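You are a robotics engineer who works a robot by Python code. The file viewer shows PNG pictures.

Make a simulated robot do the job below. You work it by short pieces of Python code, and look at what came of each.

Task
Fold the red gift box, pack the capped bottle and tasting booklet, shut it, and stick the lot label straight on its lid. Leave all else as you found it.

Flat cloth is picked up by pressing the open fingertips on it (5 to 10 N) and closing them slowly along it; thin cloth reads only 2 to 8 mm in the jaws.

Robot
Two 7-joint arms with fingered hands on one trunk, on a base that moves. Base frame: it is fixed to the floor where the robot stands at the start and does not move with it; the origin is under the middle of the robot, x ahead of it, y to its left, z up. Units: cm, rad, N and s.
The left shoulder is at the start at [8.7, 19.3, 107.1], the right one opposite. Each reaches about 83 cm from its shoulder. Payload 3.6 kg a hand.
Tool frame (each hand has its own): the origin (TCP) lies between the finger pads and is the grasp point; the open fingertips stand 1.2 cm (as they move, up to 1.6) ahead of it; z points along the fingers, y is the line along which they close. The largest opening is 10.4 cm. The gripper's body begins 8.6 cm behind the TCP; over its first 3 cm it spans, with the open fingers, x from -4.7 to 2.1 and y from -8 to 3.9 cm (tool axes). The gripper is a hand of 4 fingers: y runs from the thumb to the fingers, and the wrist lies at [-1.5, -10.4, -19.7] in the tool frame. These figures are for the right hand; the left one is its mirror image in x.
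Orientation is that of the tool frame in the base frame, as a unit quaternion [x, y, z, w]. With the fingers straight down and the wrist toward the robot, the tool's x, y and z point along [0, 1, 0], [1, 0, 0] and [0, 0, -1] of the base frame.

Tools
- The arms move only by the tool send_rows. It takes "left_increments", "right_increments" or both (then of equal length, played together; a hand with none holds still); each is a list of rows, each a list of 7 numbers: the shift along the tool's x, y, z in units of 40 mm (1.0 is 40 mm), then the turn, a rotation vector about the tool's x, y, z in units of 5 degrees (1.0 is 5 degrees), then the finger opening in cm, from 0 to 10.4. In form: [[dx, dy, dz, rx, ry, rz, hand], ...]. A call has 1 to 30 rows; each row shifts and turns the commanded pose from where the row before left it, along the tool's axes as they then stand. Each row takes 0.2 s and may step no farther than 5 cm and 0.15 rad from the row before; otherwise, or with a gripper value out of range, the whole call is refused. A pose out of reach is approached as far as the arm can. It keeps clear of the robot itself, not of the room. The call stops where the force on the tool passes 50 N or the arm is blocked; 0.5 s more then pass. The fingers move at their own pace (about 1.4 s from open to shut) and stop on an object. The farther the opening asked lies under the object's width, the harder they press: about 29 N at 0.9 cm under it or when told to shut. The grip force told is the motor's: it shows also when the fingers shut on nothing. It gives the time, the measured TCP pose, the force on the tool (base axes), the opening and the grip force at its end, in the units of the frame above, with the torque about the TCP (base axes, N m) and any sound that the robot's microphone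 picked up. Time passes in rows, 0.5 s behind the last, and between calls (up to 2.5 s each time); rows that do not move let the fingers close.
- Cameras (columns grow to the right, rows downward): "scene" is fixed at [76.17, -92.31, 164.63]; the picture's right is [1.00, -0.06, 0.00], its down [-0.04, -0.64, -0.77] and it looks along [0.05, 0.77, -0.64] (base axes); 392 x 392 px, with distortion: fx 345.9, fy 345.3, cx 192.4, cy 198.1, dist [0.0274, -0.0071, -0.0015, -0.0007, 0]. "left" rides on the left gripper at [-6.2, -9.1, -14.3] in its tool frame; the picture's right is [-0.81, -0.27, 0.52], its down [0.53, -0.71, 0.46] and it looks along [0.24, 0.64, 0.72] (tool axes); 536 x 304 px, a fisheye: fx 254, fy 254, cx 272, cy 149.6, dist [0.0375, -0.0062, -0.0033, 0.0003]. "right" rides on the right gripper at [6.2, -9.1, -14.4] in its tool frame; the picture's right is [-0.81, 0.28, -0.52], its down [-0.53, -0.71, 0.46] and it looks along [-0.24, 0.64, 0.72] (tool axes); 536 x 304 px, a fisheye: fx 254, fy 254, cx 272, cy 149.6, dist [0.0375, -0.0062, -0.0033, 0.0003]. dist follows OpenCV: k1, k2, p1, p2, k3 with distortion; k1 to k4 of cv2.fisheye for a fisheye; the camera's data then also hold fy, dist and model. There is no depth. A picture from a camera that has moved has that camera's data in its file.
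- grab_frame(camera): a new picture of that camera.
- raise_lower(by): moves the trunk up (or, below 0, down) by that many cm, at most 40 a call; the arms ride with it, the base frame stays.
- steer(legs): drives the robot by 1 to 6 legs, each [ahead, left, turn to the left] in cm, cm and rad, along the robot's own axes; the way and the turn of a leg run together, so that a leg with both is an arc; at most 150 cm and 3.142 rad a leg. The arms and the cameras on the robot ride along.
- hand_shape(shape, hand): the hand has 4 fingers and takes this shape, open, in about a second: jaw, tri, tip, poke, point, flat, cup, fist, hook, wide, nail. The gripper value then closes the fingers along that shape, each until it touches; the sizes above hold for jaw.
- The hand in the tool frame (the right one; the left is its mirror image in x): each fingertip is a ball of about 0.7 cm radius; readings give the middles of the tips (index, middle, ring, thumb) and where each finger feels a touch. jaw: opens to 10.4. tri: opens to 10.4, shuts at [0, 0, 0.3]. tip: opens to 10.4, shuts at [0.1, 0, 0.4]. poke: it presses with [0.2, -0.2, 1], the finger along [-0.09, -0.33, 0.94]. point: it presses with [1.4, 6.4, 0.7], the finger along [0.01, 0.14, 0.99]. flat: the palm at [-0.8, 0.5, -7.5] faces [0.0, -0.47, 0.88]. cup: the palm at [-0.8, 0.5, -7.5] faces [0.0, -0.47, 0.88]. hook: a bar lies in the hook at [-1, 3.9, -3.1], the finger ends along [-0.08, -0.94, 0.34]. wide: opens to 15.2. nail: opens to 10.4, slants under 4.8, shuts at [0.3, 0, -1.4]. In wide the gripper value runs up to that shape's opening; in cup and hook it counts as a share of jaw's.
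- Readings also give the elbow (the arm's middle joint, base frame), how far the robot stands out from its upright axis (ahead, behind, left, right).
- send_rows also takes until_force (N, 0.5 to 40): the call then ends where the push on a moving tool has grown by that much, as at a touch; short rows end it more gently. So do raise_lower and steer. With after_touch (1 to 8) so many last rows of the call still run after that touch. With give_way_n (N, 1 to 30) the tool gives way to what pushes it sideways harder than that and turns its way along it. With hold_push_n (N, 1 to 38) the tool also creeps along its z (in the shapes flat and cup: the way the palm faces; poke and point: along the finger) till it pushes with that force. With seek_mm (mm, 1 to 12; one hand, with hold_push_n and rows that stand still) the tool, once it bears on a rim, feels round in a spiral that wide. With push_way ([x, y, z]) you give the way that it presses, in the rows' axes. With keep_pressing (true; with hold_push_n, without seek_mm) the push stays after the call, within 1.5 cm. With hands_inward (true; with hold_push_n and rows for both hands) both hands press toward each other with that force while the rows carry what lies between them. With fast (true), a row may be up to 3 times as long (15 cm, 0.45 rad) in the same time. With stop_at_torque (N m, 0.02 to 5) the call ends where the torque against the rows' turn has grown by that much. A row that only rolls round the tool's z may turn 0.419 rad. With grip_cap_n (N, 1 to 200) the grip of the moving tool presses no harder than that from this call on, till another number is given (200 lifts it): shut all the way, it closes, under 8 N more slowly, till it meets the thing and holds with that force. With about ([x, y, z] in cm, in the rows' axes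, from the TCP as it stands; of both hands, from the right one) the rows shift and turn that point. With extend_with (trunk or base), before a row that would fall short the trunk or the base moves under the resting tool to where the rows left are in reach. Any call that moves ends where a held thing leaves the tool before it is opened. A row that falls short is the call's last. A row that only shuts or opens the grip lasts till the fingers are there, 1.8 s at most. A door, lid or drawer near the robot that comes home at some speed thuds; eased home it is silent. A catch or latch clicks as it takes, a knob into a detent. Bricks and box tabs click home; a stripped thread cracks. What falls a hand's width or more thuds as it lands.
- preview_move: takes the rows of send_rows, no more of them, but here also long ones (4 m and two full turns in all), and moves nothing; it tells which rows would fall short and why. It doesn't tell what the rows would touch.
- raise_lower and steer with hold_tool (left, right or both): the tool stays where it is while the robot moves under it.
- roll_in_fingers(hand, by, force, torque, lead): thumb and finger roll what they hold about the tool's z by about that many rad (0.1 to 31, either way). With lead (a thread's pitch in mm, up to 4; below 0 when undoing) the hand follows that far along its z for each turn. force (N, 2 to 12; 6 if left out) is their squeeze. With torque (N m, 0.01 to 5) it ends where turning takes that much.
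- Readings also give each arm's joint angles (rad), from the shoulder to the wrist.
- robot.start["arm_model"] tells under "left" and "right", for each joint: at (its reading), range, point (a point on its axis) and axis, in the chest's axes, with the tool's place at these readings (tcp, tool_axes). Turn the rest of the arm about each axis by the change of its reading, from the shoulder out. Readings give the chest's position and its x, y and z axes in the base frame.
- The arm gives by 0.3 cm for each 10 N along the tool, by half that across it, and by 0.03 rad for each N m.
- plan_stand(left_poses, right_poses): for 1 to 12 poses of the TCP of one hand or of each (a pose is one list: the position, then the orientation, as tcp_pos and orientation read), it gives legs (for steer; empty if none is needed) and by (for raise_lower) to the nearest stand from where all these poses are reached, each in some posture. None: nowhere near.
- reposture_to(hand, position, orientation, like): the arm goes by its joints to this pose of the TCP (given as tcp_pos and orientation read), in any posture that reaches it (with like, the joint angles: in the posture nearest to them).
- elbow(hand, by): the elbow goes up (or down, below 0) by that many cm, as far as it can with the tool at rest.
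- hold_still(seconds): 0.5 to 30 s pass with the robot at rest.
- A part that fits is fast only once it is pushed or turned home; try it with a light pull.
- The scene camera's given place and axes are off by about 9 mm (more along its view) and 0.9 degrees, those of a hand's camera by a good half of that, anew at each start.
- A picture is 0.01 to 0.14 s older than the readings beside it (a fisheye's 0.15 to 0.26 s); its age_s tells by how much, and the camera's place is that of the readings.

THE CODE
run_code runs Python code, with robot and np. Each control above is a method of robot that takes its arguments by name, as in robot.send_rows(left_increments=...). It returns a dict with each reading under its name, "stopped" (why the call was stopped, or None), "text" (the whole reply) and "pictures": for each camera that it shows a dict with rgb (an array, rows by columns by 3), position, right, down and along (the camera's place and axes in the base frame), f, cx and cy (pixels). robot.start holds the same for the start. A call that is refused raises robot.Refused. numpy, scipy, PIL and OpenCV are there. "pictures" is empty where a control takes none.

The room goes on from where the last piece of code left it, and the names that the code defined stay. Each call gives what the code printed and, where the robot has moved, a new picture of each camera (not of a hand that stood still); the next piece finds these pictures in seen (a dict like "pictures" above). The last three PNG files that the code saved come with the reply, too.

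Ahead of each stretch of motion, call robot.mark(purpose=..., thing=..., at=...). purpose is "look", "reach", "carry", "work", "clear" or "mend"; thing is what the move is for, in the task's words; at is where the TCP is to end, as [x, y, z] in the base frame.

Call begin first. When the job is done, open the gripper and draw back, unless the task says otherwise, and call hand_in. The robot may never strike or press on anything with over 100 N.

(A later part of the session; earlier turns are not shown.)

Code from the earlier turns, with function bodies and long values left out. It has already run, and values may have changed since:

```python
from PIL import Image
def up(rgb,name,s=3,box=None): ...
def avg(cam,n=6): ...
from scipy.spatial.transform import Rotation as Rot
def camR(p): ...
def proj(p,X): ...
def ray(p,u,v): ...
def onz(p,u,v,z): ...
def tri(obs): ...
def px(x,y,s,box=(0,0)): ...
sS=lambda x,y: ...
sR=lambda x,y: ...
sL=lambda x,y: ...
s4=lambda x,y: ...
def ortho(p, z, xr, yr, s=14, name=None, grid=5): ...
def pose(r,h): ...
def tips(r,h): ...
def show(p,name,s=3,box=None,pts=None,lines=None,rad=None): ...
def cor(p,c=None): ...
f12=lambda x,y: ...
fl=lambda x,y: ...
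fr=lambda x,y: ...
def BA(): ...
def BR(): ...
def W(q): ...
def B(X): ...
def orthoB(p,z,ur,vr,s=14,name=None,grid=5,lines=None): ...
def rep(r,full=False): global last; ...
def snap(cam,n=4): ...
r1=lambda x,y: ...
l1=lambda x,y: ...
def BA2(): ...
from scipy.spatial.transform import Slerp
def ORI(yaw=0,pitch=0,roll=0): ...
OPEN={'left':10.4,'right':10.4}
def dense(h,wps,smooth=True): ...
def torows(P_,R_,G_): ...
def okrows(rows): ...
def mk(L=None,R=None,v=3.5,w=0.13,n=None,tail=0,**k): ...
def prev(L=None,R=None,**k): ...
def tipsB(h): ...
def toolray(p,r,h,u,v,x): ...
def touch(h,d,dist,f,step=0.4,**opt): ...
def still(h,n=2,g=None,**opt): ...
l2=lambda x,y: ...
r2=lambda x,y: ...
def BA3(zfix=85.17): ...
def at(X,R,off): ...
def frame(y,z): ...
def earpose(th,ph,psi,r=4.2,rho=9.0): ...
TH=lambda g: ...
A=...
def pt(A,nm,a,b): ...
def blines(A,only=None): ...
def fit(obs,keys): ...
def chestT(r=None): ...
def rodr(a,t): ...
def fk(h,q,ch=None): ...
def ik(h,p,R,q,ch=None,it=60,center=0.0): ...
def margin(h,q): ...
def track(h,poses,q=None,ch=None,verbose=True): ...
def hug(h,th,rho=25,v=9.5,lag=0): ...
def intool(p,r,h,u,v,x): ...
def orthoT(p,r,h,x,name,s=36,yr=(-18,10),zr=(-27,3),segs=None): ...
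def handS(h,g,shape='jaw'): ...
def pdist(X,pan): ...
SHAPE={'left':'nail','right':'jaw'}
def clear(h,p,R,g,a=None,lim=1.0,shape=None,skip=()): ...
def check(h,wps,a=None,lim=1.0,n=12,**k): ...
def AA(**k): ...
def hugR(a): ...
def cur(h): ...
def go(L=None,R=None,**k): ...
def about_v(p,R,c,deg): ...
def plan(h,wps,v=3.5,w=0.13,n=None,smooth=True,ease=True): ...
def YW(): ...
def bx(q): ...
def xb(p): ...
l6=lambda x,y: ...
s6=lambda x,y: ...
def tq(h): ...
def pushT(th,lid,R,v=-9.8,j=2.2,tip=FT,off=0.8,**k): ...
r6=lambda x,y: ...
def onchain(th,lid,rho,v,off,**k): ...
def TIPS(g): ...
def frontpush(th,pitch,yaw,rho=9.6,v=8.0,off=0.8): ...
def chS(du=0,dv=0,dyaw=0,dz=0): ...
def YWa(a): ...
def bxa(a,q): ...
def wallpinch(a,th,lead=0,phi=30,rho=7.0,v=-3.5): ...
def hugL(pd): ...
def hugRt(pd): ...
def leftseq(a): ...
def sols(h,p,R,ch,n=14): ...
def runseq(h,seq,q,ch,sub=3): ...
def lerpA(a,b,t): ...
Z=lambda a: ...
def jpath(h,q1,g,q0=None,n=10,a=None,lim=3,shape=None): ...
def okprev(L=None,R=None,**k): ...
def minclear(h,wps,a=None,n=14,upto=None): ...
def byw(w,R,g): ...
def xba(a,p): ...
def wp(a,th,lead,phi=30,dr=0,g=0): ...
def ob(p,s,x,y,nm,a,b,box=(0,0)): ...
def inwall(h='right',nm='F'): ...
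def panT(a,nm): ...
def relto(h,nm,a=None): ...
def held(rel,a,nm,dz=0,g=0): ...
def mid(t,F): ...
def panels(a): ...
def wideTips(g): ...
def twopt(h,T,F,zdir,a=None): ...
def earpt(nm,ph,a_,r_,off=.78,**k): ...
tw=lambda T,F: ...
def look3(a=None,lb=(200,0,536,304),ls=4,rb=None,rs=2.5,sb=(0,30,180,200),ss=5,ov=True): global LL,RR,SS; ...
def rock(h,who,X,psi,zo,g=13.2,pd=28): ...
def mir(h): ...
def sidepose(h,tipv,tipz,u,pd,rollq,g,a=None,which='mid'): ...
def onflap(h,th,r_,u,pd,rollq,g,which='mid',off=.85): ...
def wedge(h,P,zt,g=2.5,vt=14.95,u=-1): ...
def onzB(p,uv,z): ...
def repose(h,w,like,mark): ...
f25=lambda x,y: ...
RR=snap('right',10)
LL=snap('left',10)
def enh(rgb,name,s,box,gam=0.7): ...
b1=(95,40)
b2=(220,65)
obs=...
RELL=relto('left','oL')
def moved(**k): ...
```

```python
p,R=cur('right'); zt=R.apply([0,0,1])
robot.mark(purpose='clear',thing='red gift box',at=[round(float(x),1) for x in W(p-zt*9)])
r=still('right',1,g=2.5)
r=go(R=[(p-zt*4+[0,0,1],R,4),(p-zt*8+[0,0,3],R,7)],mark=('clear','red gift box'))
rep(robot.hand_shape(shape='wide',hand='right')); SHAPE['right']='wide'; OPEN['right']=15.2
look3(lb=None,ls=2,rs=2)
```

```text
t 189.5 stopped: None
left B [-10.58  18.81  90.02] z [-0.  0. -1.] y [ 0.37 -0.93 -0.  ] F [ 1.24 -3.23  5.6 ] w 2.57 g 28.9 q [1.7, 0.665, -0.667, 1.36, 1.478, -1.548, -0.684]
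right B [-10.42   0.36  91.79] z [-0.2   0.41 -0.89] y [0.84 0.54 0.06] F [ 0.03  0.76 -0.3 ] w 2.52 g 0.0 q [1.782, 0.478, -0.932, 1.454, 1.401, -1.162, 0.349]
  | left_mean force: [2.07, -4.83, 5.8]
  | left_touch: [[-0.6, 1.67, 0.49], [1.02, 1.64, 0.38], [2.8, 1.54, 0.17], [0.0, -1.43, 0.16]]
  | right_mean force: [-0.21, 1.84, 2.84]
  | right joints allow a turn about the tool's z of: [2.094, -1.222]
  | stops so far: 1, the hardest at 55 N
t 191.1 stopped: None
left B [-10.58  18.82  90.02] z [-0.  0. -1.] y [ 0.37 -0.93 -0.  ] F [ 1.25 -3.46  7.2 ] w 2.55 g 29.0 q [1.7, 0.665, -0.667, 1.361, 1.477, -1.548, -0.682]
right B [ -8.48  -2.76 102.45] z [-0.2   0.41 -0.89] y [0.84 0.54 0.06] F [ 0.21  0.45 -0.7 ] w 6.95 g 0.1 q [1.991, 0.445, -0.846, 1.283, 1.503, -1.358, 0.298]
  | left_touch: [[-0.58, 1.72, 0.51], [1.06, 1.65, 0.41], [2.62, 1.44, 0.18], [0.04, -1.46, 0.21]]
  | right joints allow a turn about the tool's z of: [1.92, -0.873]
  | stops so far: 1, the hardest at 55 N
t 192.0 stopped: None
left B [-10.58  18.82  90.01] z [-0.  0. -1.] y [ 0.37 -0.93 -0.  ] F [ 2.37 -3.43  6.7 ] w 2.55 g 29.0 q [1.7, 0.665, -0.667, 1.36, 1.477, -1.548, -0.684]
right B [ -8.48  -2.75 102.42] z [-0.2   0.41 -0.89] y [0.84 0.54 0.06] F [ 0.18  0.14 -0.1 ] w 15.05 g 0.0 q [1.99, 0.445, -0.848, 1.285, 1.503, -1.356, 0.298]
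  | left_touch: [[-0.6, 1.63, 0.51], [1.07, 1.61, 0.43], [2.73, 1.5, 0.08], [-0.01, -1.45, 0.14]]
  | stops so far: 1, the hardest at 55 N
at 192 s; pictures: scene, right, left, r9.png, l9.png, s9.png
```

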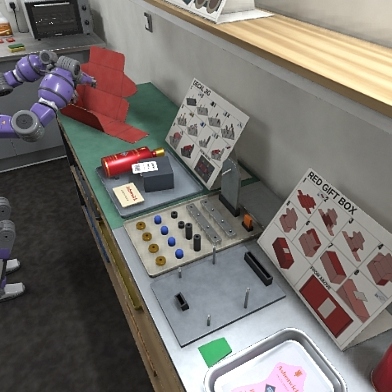

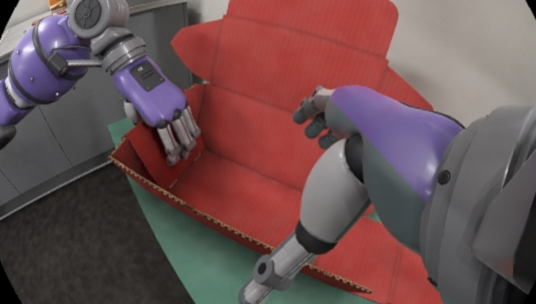

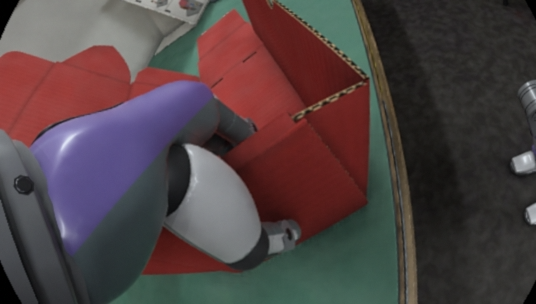

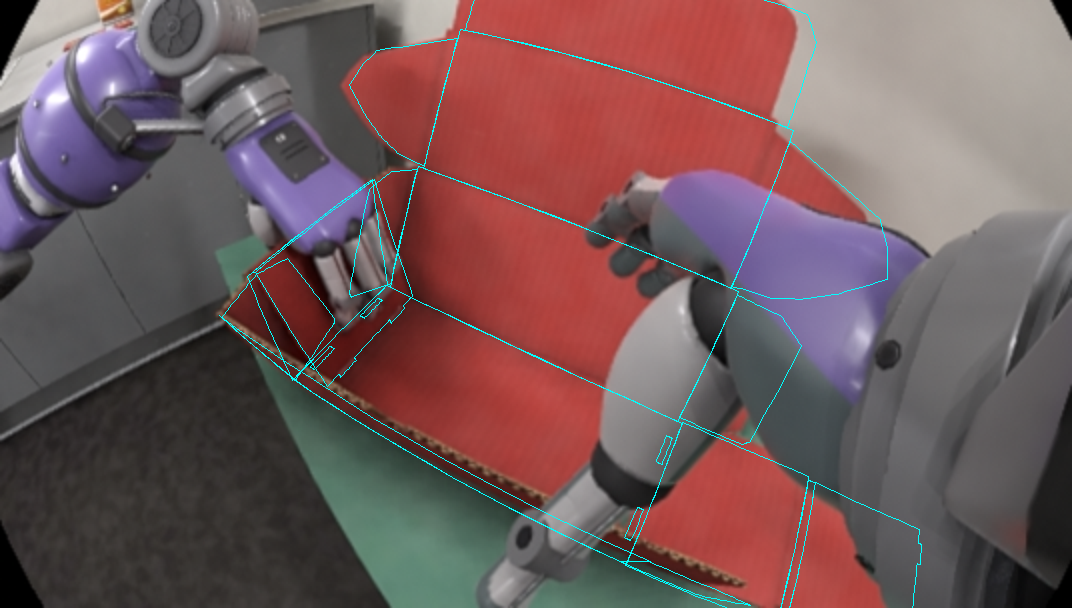

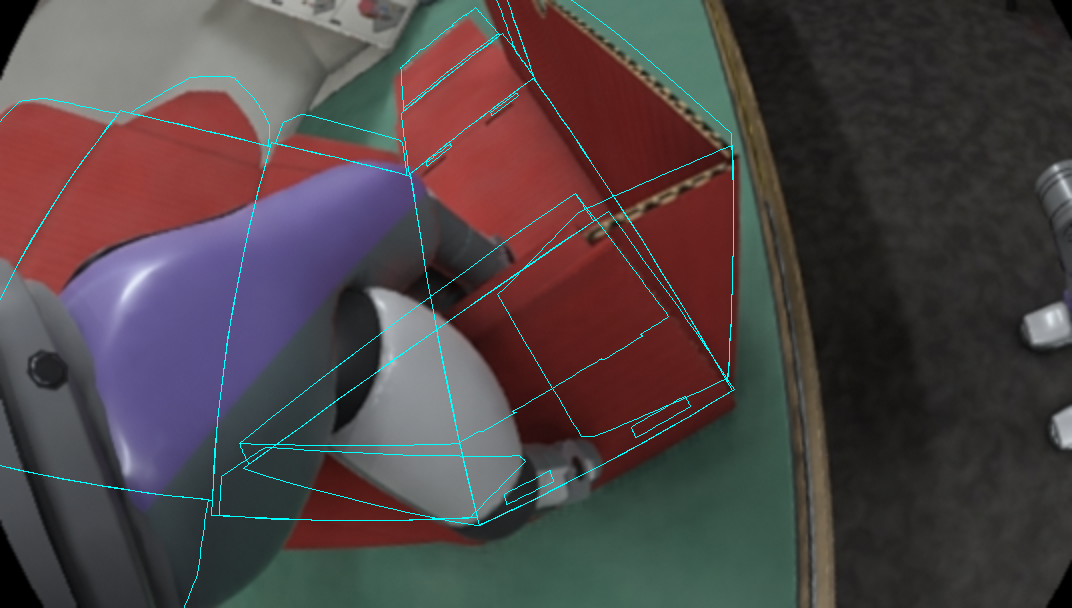

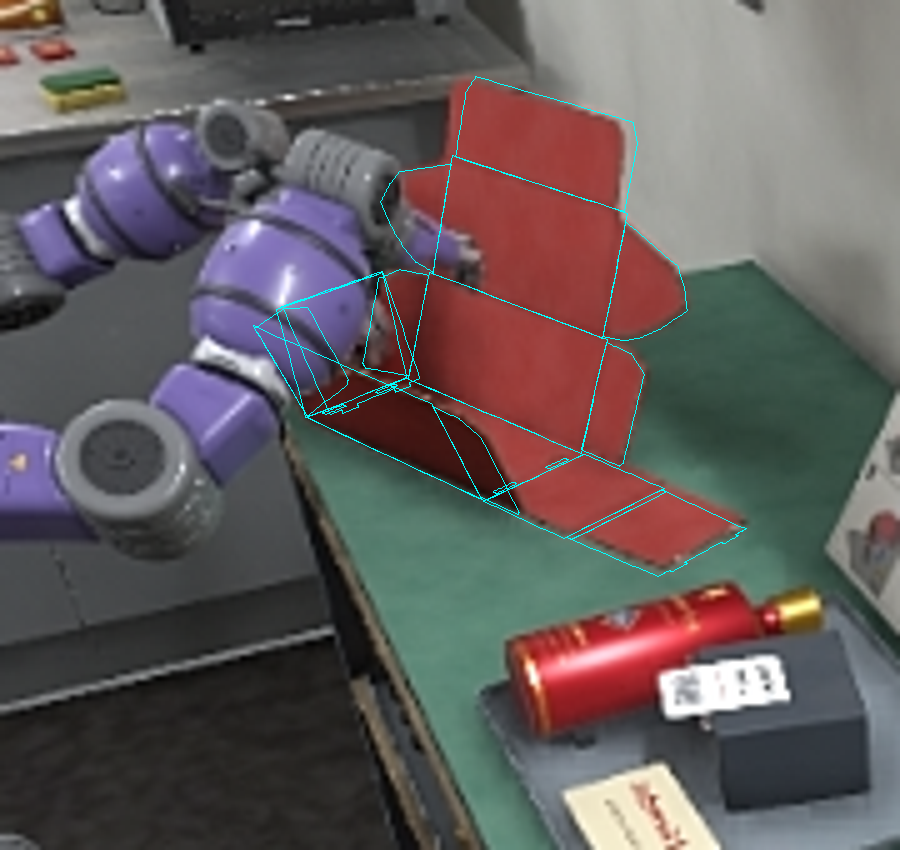

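```python
AN=AA(du=-9.5,dv=5,yaw=0); RELL=relto('left','oL')
wL=[held(RELL,lerpA(A,AN,t),'oL',dz,0.7) for t,dz in[(.03,.3),(.35,.4),(.7,.4),(1,.3)]]
wR=[(np.array([-9.5,-13,101.5]),Slerp([0,1],Rot.concatenate([cur('right')[1],sidepose('right',26,7,1,28,0,15.2,AN)[1]]))(.5),15.2),sidepose('right',26,7,1.0,28,0,15.2,AN)]
ok=okprev(L=wL,R=wR,v=2.4,w=0.07); print(ok)
if ok[0]:
    r=go(L=wL,R=wR,v=2.4,w=0.07,mark=('carry','red gift box'))
    A.update(du=-9.5,dv=5,yaw=0); look3(lb=None,ls=2.5,rs=2.5)
```

```text
(True, 14, 'every row is in reach')
t 195.3 stopped: None
left B [-10.53  18.84  90.02] z [-0. -0. -1.] y [ 0.01 -1.    0.  ] F [-2.26  0.84  4.3 ] w 2.4 g 29.3 q [1.801, 0.56, -0.695, 1.098, 1.571, -1.731, -1.101]
right B [ -8.64 -19.9   91.34] z [-0.    0.88 -0.47] y [ 1.  0. -0.] F [ 0.23 -0.44  0.1 ] w 15.16 g 0.1 q [1.323, 0.874, -0.511, 1.47, 1.799, -0.888, 0.436]
  | left_touch: [[-0.56, 1.63, 0.48], [1.0, 1.4, 0.47], [2.65, 1.13, 0.01], [0.04, -1.4, 0.19]]
  | left joints allow a turn about the tool's z of: [0.524, -4.014]
  | right joints allow a turn about the tool's z of: [2.094, -1.222]
  | stops so far: 1, the hardest at 55 N
at 195 s; pictures: scene, right, left, r9.png, l9.png, s9.png
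```

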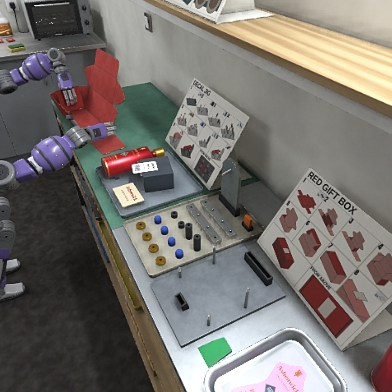

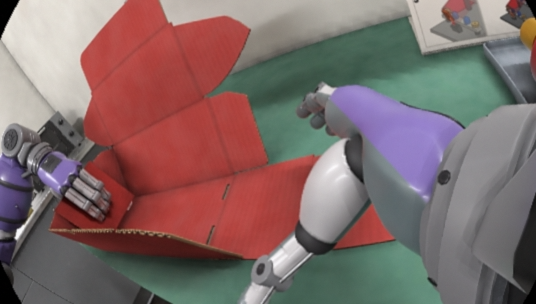

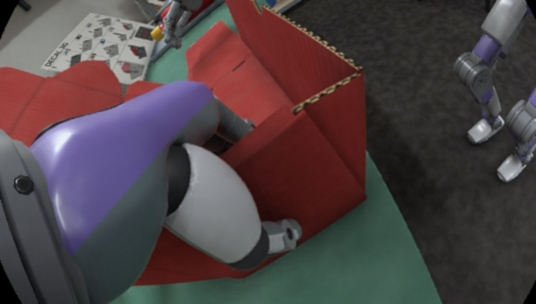

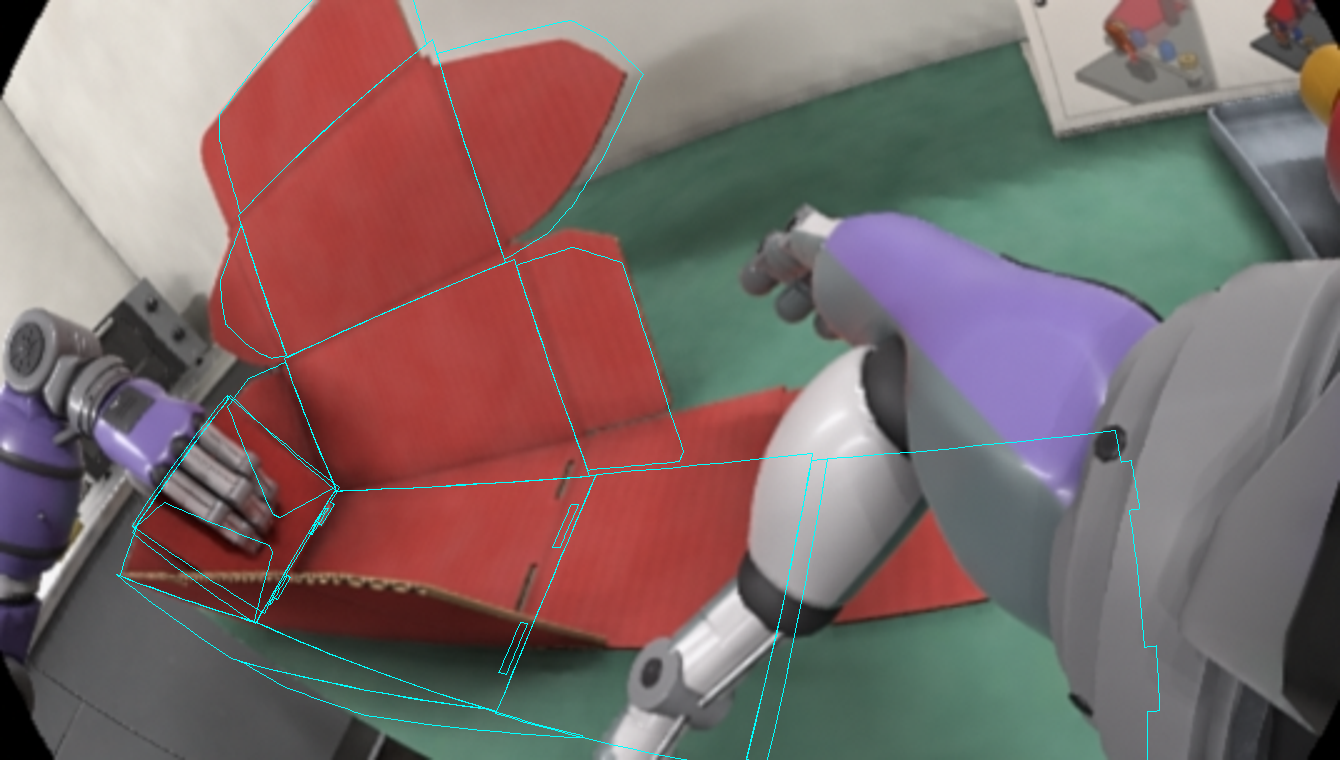

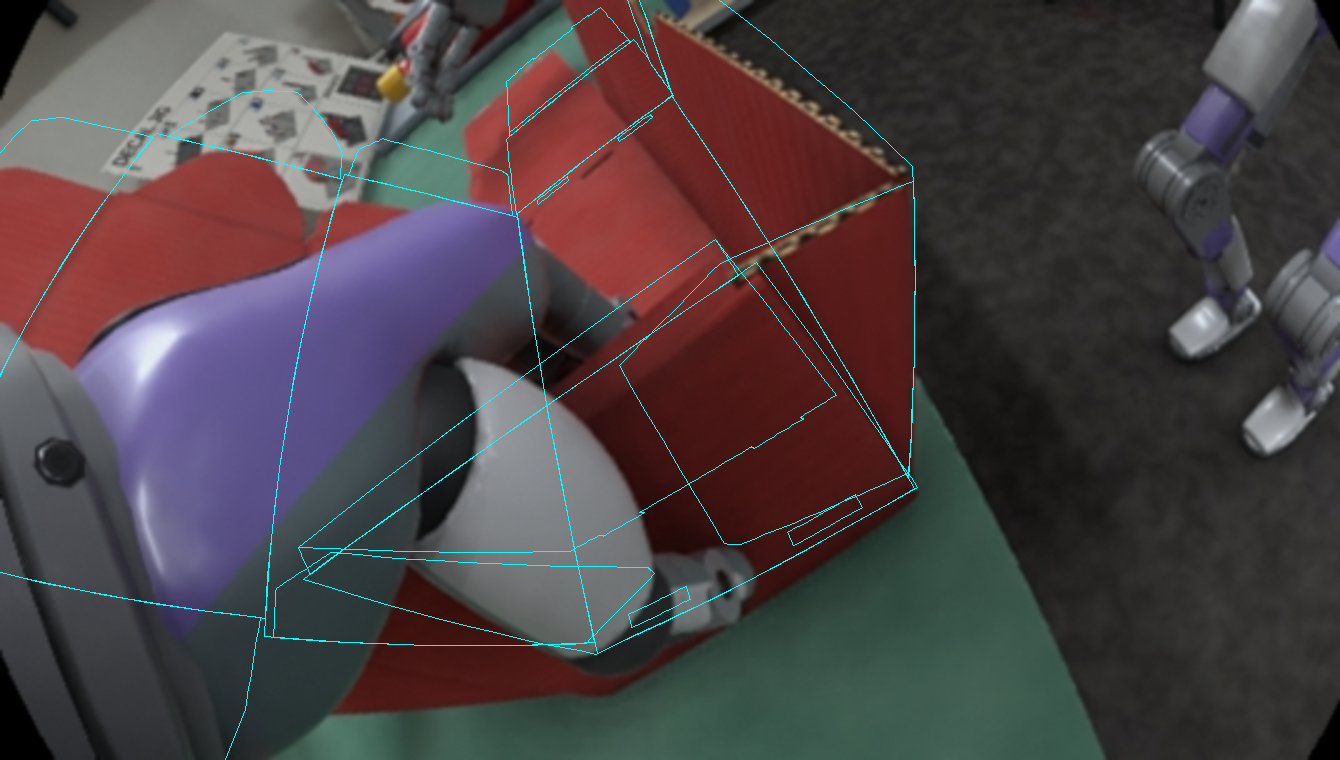

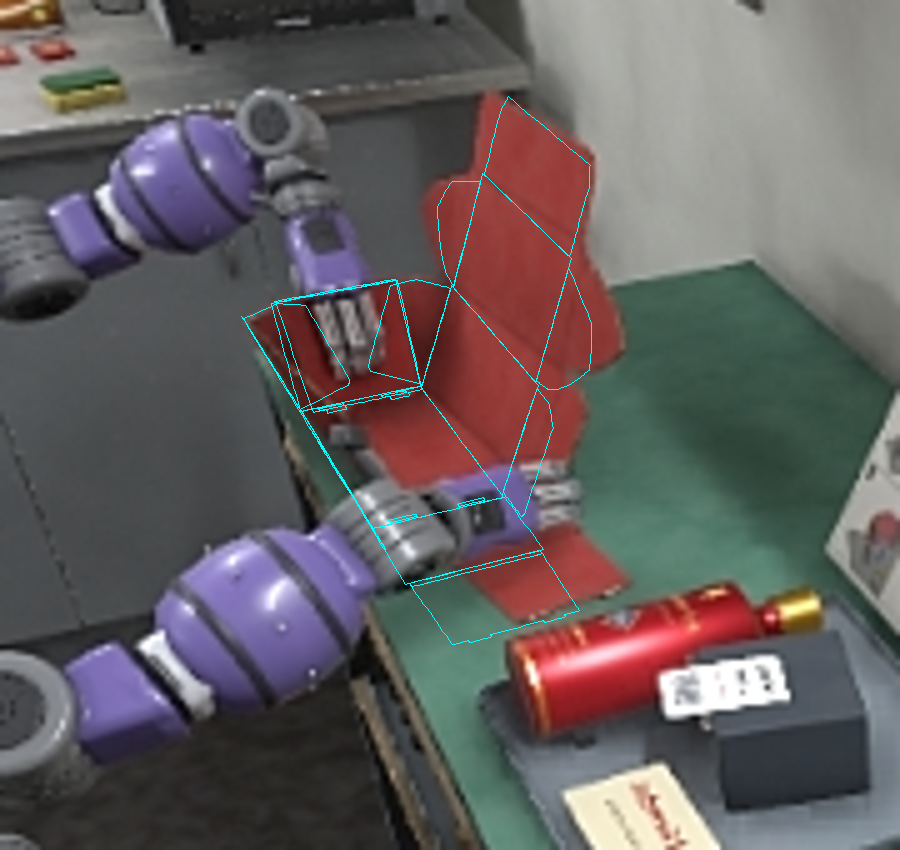

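```python
A.update(du=-8,dv=5.5,yaw=6,roll=0.0,pitch=0.0,dz=0.0)
sb=(0,30)
obs=[ob(RR,2.5,564,479,'slot-11',0,0),ob(RR,2.5,527,588,'slot-1-1',0,0),ob(RR,2.5,783,387,'oR',6.3,11.45),ob(RR,2.5,616,238,'BR',9.55,5.9),ob(RR,2.5,626,72,'dR',5.15,10.25),ob(RR,2.5,606,640,'FR',.5,5.8),ob(RR,2.5,425,590,'FR',9.55,5.9),ob(RR,2.5,122,575,'F',13.8,11.35),ob(RR,2.5,424,57,'lid',-13.18,11.9),
 ob(LL,2.5,597,165,'slot-1-1',0,0),ob(LL,2.5,462,130,'iR',5.55,11.05),ob(LL,2.5,555,52,'iR',-5.55,11.05),ob(LL,2.5,917,495,'oL',-6.3,0),ob(LL,2.5,612,694,'oL',6.3,0),ob(LL,2.5,908,170,'F',13.8,11.35),
 ob(SS,5,630,583,'iR',5.55,11.05,sb),ob(SS,5,512,622,'iR',-5.55,11.05,sb)]
fit(obs,['du','dv','yaw','F','Bk','lid','roll','pitch','dz','oR'])
print([xba(A,t) for t in tipsB('left')],tq('left'))
show(cor(RR),'r9.png',s=2.5,lines=blines(A)); show(cor(LL),'l9.png',s=2,lines=blines(A))
```

```text
{'du': -7.97, 'dv': 6.15, 'yaw': 6.54, 'F': 73.4, 'Bk': 59.8, 'lid': 11.12, 'roll': 0.06, 'pitch': 0.79, 'dz': -0.14, 'oR': 0.02} res [ 1.2 -0.1  0.3 -0.3  1.7 -0.3  0.  -1.8  0.   0.4  1.1  1.2 -0.8  0.  -2.  -0.7 -0.  -1.9  0.5  0.3  0.7  0.1 -1.3 -1.1  2.8  0.3  0.1  2.2  0.
  0.1  0.8  0.6  1.1  0.3]
[array([-1.9 , 11.  ,  4.49]), array([-0.2 , 10.84,  4.59]), array([ 1.38, 10.97,  4.87]), array([-0.97, 14.82,  4.61])] [-0.01 -0.    0.12]
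at 195 s; pictures: r9.png, l9.png
```

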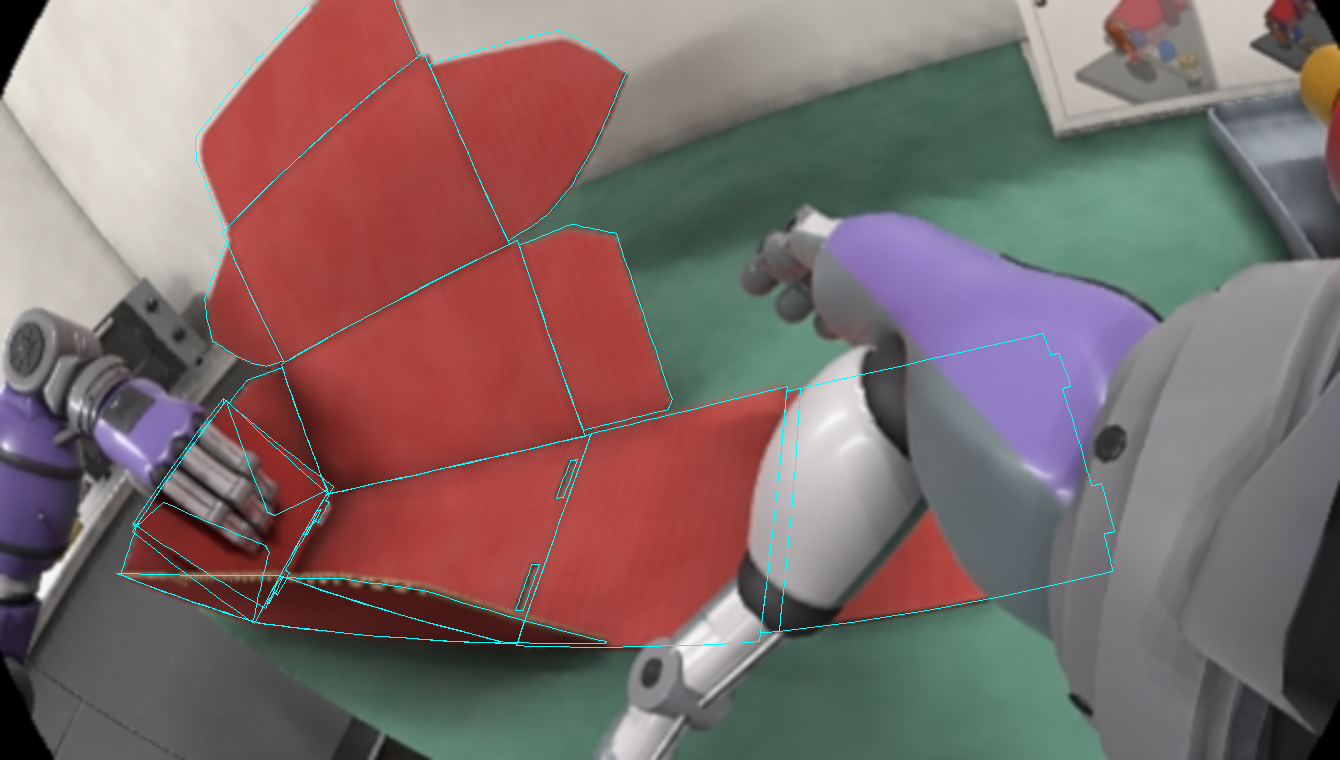

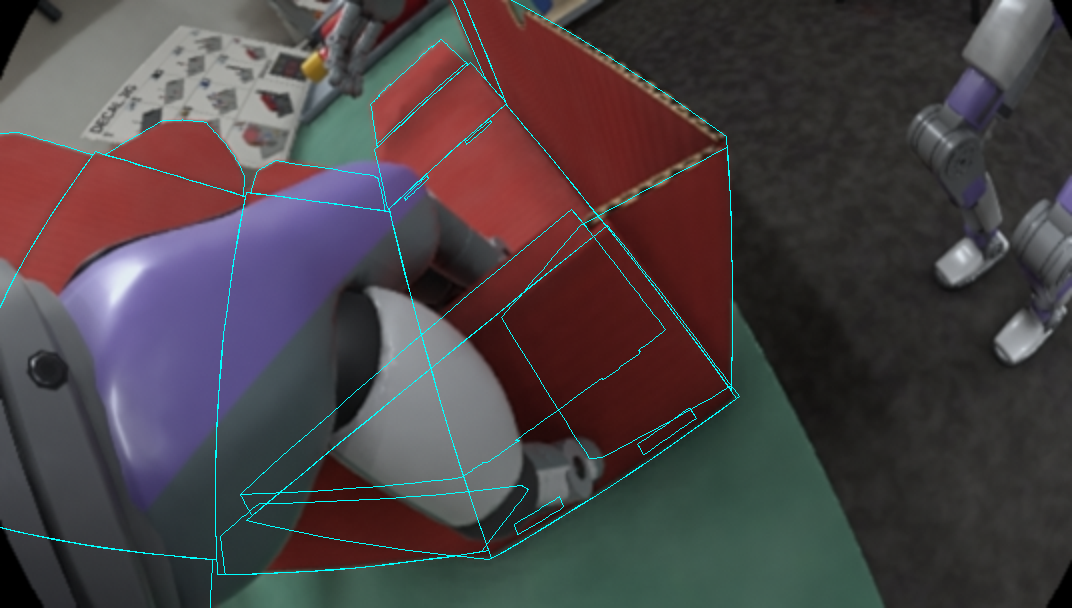

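```python
A.update(roll=0.0,pitch=0.0,dz=0.0,oR=0.0)
p,R=cur('left'); robot.mark(purpose='work',thing='red gift box',at=[round(float(x),1) for x in W(p)])
r=still('left',6,hold_push_n=22,keep_pressing=True); print(tq('left'))
G=15.2
bk=[(0,4.5,-16,2.0),(14,4.3,-15,.78),(38,3.7,-16,.78),(58,3.2,-18,.78),(80,2.7,-21,.78),(102,2.7,-25,.78),(116,2.8,-27,.78),(127,2.9,-29,.78)]
wB=[rock('right','F',earpt('BR',ph,a_,4.6,off),ps,3.6,G) for ph,a_,ps,off in bk]
pre=rock('right','F',earpt('BR',0,5.5,8.5,2.0),-14,4.6,G)
for w,(ph,*_) in zip([pre]+wB,[(0,)]+bk): print('B',ph,xba(A,w[0]),clear('right',*w,AA(BR=ph),0.9))
wB2=[rock('right','F',earpt('BR',ph,a_,4.5),ps,3.6,G) for ph,a_,ps in[(95,2.8,-24),(58,3.2,-14)]]
fr_=[(0,3,1.3),(16,4,.78),(40,6,.78),(66,9,.78),(92,11,.78),(112,12,.78),(128,12,.78)]
wF_=[rock('right','T',earpt('FR',ph,3.2,4.6,off),ps,4.6,G) for ph,ps,off in fr_]
for w,(ph,*_) in zip(wB2,[(95,),(58,)]): print('B2',ph,xba(A,w[0]),clear('right',*w,AA(BR=ph),0.9))
for w,(ph,*_) in zip(wF_,fr_): print('F',ph,xba(A,w[0]),clear('right',*w,AA(BR=68,FR=ph),0.9))
print(okprev(R=[pre]+wB,v=1.8,w=0.09)); print(okprev(R=[pre]+wB+wB2+wF_)); q=track('right',[pre]+wB+wB2+wF_)
```

```text
t 196.7 stopped: None
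left B [-10.6   18.85  89.87] z [ 0.   -0.01 -1.  ] y [ 0.   -1.    0.01] F [ 1.11  4.01 21.5 ] w 2.42 g 29.2 q [1.798, 0.559, -0.691, 1.093, 1.571, -1.731, -1.119]
right B [ -8.74 -19.78  91.2 ] z [-0.    0.88 -0.47] y [ 1.  0. -0.] F [-0.36  0.17  0.4 ] w 15.16 g 0.1 q [1.323, 0.874, -0.513, 1.47, 1.799, -0.888, 0.436]
  | left_mean force: [-0.75, 2.63, 17.05]
  | left_still pressing with: 22
  | left_touch: [[-0.51, 1.56, 0.43], [1.03, 1.41, 0.44], [2.68, 1.06, 0.15], [-0.14, -1.42, 0.21]]
  | right_mean force: [-0.05, 0.21, 0.15]
  | left joints allow a turn about the tool's z of: [0.698, -4.014]
  | stops so far: 1, the hardest at 55 N
[-0.06 -0.04 -0.01]
B 0 [  2.29 -23.19   3.2 ] {'table:ringtip': 0.2}
B 0 [  1.83 -19.58   2.27] {'BR:indextip': 0.1, 'table:ringtip': -0.6}
B 14 [ -0.28 -19.47   2.77] {'BR:indextip': -0.4, 'table:ringtip': 0.4}
B 38 [ -2.14 -19.06   2.98] {'BR:indextip': -0.1, 'oR:ringtip': 0.6, 'table:ringtip': 0.8}
B 58 [ -3.43 -18.34   3.09] {'BR:indextip': -0.1, 'oR:ringtip': 0.7}
B 80 [ -4.37 -17.23   3.1 ] {'BR:indextip': -0.1, 'BR:middletip': 0.7, 'oR:ringtip': 0.8}
B 102 [ -4.44 -16.03   3.17] {'BR:indextip': -0.1, 'BR:middletip': 0.3}
B 116 [ -4.14 -15.19   3.17] {'base:ringtip': 0.9, 'FR:thumb': 0.5, 'BR:middletip': -0.0, 'BR:indextip': -0.0, 'BR:ringtip': 0.3}
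B 127 [ -3.71 -14.63   3.12] {'base:ringtip': 0.8, 'FR:thumb': 0.0, 'FR:thumbtip': 0.3, 'BR:middletip': -0.3, 'BR:ringtip': -0.2, 'BR:indextip': 0.0}
B2 95 [ -4.33 -16.47   3.18] {'BR:indextip': -0.1, 'BR:middletip': 0.4}
B2 58 [ -3.44 -17.71   3.07] {'BR:indextip': -0.1, 'oR:ringtip': 0.7}
F 0 [  0.07 -17.67   2.68] {'FR:thumb': -0.5, 'FR:thumbtip': -0.4}
F 16 [  1.82 -17.85   2.94] {'FR:thumbtip': -0.5, 'FR:thumb': -0.1}
F 40 [  3.58 -17.53   3.2 ] {'FR:thumbtip': -0.1, 'FR:thumb': 0.3}
F 66 [  5.03 -16.53   3.42] {'FR:thumbtip': -0.1}
F 92 [  5.72 -14.86   3.52] {'FR:thumbtip': -0.1}
F 112 [  5.65 -13.39   3.51] {'FR:thumbtip': -0.0}
F 128 [  5.22 -12.17   3.45] {'FR:thumbtip': -0.0}
(True, 13, 'every row is in reach')
(True, 16, 'every row is in reach')
right [ -3.05 -16.63  88.37] err 0.03 margin 0.19 [ 1.88  0.34 -0.45  0.23  1.67 -1.45 -0.27] elbow [-33.63 -28.51 101.76] wrist [ -6.32 -36.94  97.15]
right [ -3.92 -13.09  87.44] err 0.00 margin 0.51 [ 1.72  0.35 -0.41  0.54  1.64 -1.41 -0.12] elbow [-35.06 -28.89  97.16] wrist [ -6.51 -33.54  96.13]
right [ -6.03 -13.23  87.94] err 0.00 margin 0.66 [ 1.54  0.44 -0.37  0.89  1.68 -1.35  0.  ] elbow [-38.16 -31.6   93.08] wrist [ -9.44 -33.81  96.01]
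right [ -7.92 -13.03  88.15] err 0.00 margin 0.68 [ 1.47  0.49 -0.37  1.03  1.71 -1.33  0.04] elbow [-39.77 -32.81  91.6 ] wrist [-11.16 -33.75  95.94]
right [ -9.28 -12.46  88.26] err 0.00 margin 0.67 [ 1.44  0.5  -0.37  1.1   1.74 -1.34  0.05] elbow [-40.42 -33.22  91.04] wrist [-11.88 -33.32  95.9 ]
right [-10.35 -11.47  88.27] err 0.00 margin 0.65 [ 1.44  0.5  -0.4   1.11  1.77 -1.36  0.03] elbow [-40.39 -33.13  91.  ] wrist [-11.87 -32.44  95.9 ]
right [-10.56 -10.28  88.34] err 0.00 margin 0.61 [ 1.48  0.47 -0.43  1.04  1.79 -1.4  -0.02] elbow [-39.3  -32.17  91.75] wrist [-10.66 -31.34  95.87]
right [-10.36  -9.41  88.34] err 0.00 margin 0.59 [ 1.52  0.44 -0.46  0.98  1.8  -1.42 -0.06] elbow [-38.44 -31.34  92.38] wrist [ -9.72 -30.46  95.87]
right [-9.99 -8.81 88.29] err 0.00 margin 0.56 [ 1.57  0.41 -0.49  0.9   1.81 -1.45 -0.1 ] elbow [-37.42 -30.36  93.33] wrist [ -8.59 -29.8   95.89]
right [-10.4  -10.71  88.35] err 0.00 margin 0.62 [ 1.48  0.48 -0.43  1.05  1.8  -1.38 -0.02] elbow [-39.52 -32.5   91.7 ] wrist [-10.88 -31.77  95.87]
right [ -9.37 -11.84  88.24] err 0.00 margin 0.76 [ 1.38  0.53 -0.37  1.21  1.71 -1.24  0.14] elbow [-41.7  -33.93  90.01] wrist [-13.4  -32.46  95.91]
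right [ -5.89 -11.39  87.85] err 0.00 margin 0.93 [ 1.25  0.52 -0.34  1.4   1.49 -0.94  0.37] elbow [-43.98 -33.91  87.56] wrist [-16.22 -29.98  94.79]
right [ -4.13 -11.38  88.11] err 0.00 margin 0.89 [ 1.32  0.49 -0.35  1.32  1.46 -0.96  0.39] elbow [-42.46 -32.98  88.39] wrist [-14.56 -29.76  95.43]
right [ -2.41 -10.86  88.37] err 0.00 margin 0.86 [ 1.37  0.46 -0.38  1.26  1.41 -0.95  0.44] elbow [-41.18 -32.13  89.22] wrist [-13.24 -28.86  96.06]
right [-1.09 -9.7  88.59] err 0.00 margin 0.85 [ 1.4   0.44 -0.42  1.25  1.34 -0.91  0.54] elbow [-40.42 -31.5   89.7 ] wrist [-12.64 -27.11  96.57]
right [-0.59 -7.96 88.69] err 0.00 margin 0.83 [ 1.42  0.43 -0.47  1.27  1.27 -0.86  0.65] elbow [-40.08 -31.03  89.81] wrist [-12.65 -24.97  96.81]
right [-0.83 -6.51 88.68] err 0.00 margin 0.84 [ 1.41  0.43 -0.52  1.32  1.22 -0.82  0.74] elbow [-40.18 -30.99  89.66] wrist [-13.19 -23.3   96.79]
right [-1.4  -5.35 88.62] err 0.00 margin 0.84 [ 1.4   0.44 -0.55  1.36  1.2  -0.8   0.79] elbow [-40.39 -31.12  89.48] wrist [-13.82 -22.13  96.64]
at 197 s; pictures: scene
```

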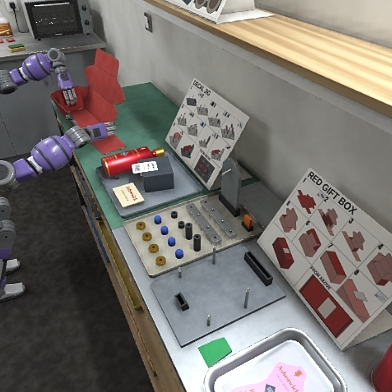

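```python
pre=rock('right','F',(10.5,-22.8,5.6),-7,5.0,G); wB[0]=rock('right','F',(10.5,-19.0,4.5),-10,3.8,G)
wB[1]=rock('right','F',earpt('BR',16,4.6,4.7),-13,3.7,G)
for w in [pre]+wB[:2]: print(xba(A,w[0]),clear('right',*w,A,0.9))
ok=okprev(R=[pre]+wB,v=1.7,w=0.09); print(ok)
if ok[0]:
    r=go(R=[pre]+wB,v=1.7,w=0.09,mark=('work','red gift box')); print(tq('left'))
    look3(AA(BR=126),lb=None,ls=2,rs=2.5)
```

```text
[  2.13 -22.65   4.33] {}
[  2.14 -19.29   3.18] {'BR:indextip': -0.1}
[ -0.3  -19.26   3.  ] {'BR:middletip': -0.5, 'BR:indextip': -0.1, 'BR:ringtip': 0.7, 'table:ringtip': 0.7}
(True, 14, 'every row is in reach')
t 200.0 stopped: None
left B [-10.63  18.82  89.84] z [ 0.   -0.01 -1.  ] y [ 0.   -1.    0.01] F [ 1.88  5.19 20.6 ] w 2.42 g 29.0 q [1.798, 0.56, -0.691, 1.094, 1.571, -1.731, -1.119]
right B [-9.94 -9.08 88.38] z [-0.48  0.74 -0.47] y [0.83 0.56 0.04] F [-1.25 -5.27  1.3 ] w 15.15 g 0.1 q [1.604, 0.463, -0.627, 0.897, 1.939, -1.388, -0.126]
  | left_still pressing with: 22
  | left_touch: [[-0.67, 1.65, 0.38], [1.0, 1.48, 0.31], [2.72, 1.06, 0.09], [-0.08, -1.4, 0.18]]
  | right_touch: [-, -, [-3.18, 8.79, -1.09], [0.06, -5.53, -2.83]]
  | right joints allow a turn about the tool's z of: [1.745, -0.349]
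  | stops so far: 1, the hardest at 55 N
[-0.09 -0.06  0.  ]
at 200 s; pictures: scene, right, r9.png, l9.png, s9.png
```

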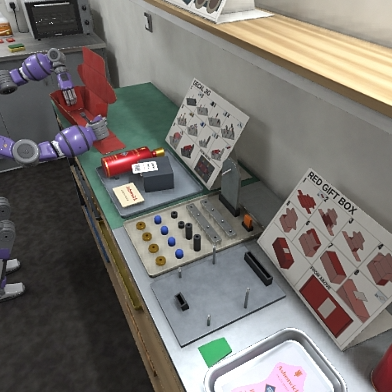

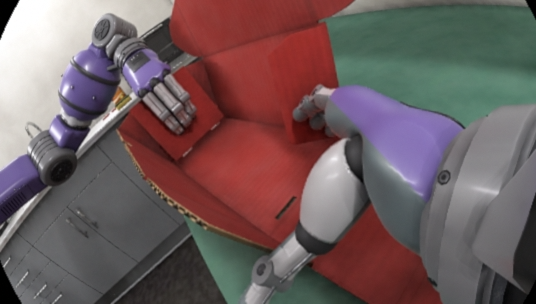

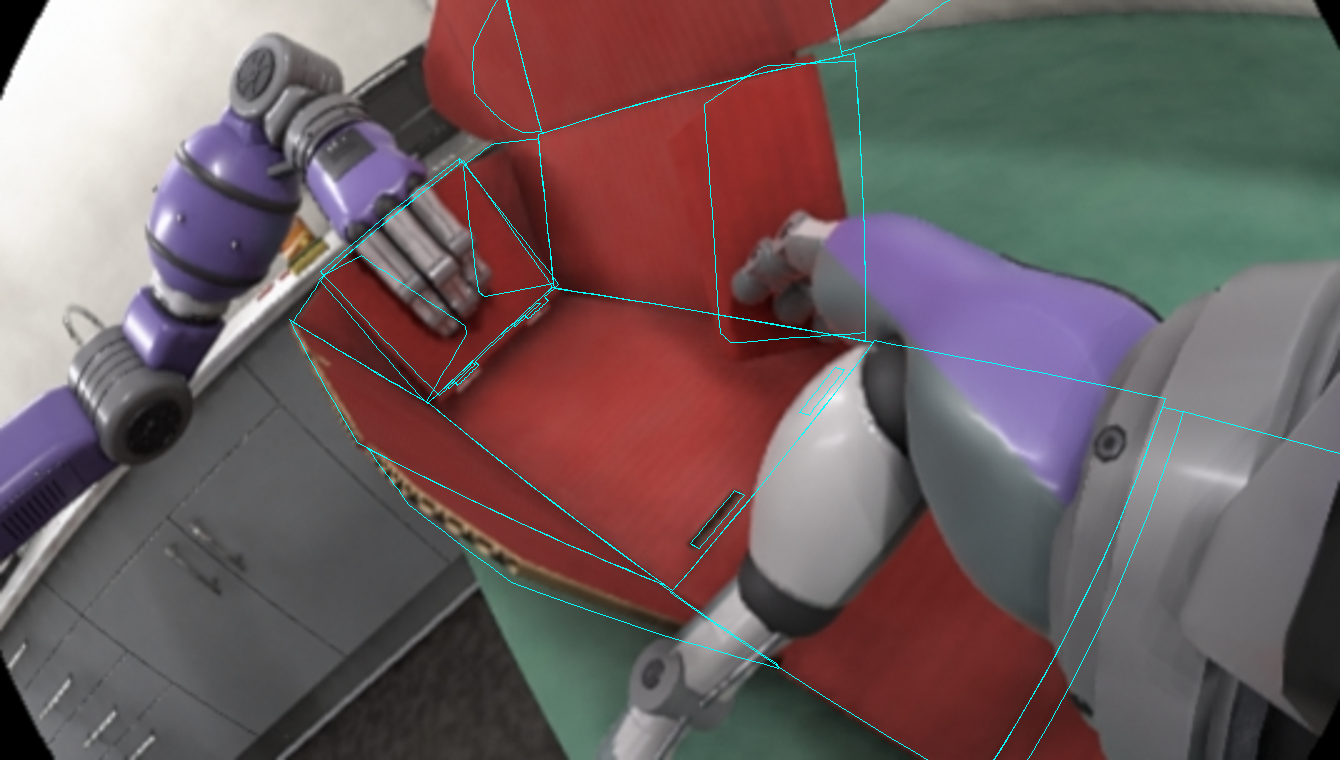

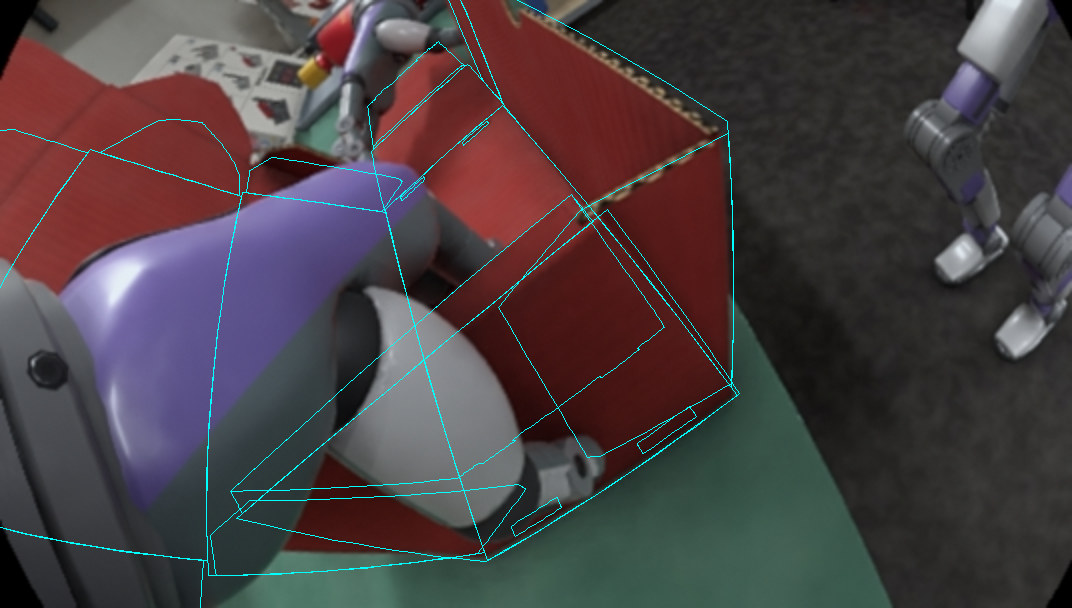

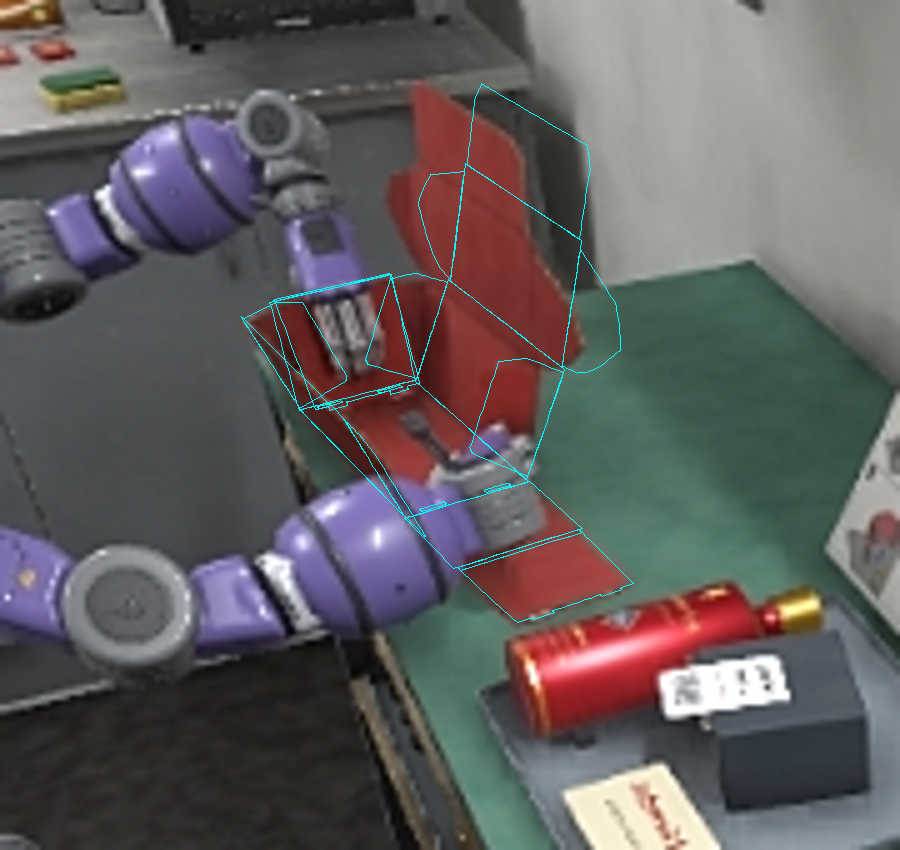

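```python
A.update(Bk=72,F=74.5)
wB2=[rock('right','F',earpt('BR',ph,a_,4.5),ps,3.6,G) for ph,a_,ps in[(95,3.2,-23),(56,3.6,-13)]]
fr_=[(2,2,1.2),(18,4,.78),(40,6,.78),(66,9,.78),(92,11,.78),(112,12,.78),(128,12,.78)]
wF_=[rock('right','T',earpt('FR',ph,3.3,4.7,off),ps,4.6,G) for ph,ps,off in fr_]
for w in wB2+wF_[:2]: print(xba(A,w[0]),clear('right',*w,AA(BR=66),0.7))
ok=okprev(R=wB2+wF_,v=1.8,w=0.09); print(ok)
if ok[0]:
    r=go(R=wB2+wF_,v=1.8,w=0.09,mark=('work','red gift box')); print(tq('left'))
    look3(AA(BR=70,FR=127),lb=None,ls=2,rs=2.5)
```

```text
[ -5.21 -16.34   3.05] {'BR:middletip': -0.8, 'BR:indextip': -0.4, 'BR:ringtip': -0.2, 'oR:ringtip': 0.7}
[ -4.14 -17.68   3.05] {'BR:indextip': 0.6, 'oR:ringtip': 0.7}
[  0.33 -17.66   2.79] {'FR:thumbtip': -0.6, 'FR:thumb': -0.2}
[  2.03 -17.93   3.02] {'FR:thumbtip': -0.0}
(True, 13, 'every row is in reach')
t 203.1 stopped: None
left B [-10.62  18.84  89.82] z [ 0.   -0.01 -1.  ] y [ 0.   -1.    0.01] F [ 0.78  4.72 21.  ] w 2.42 g 29.5 q [1.796, 0.559, -0.691, 1.093, 1.571, -1.73, -1.121]
right B [-1.19 -5.17 88.71] z [ 0.09  0.88 -0.46] y [ 0.99 -0.11 -0.01] F [ 1.18 -0.55 -0.1 ] w 15.2 g 0.1 q [1.496, 0.527, -0.754, 1.335, 1.323, -0.67, 0.831]
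  | left_still pressing with: 22
  | left_touch: [[-0.57, 1.64, 0.42], [1.12, 1.36, 0.37], [2.71, 1.11, 0.06], [-0.16, -1.38, 0.23]]
  | right_touch: [-, -, -, [0.08, -8.73, -1.17]]
  | right joints allow a turn about the tool's z of: [1.571, -1.047]
  | stops so far: 1, the hardest at 55 N
[-0.11 -0.03 -0.03]
at 203 s; pictures: scene, right, r9.png, l9.png, s9.png
```

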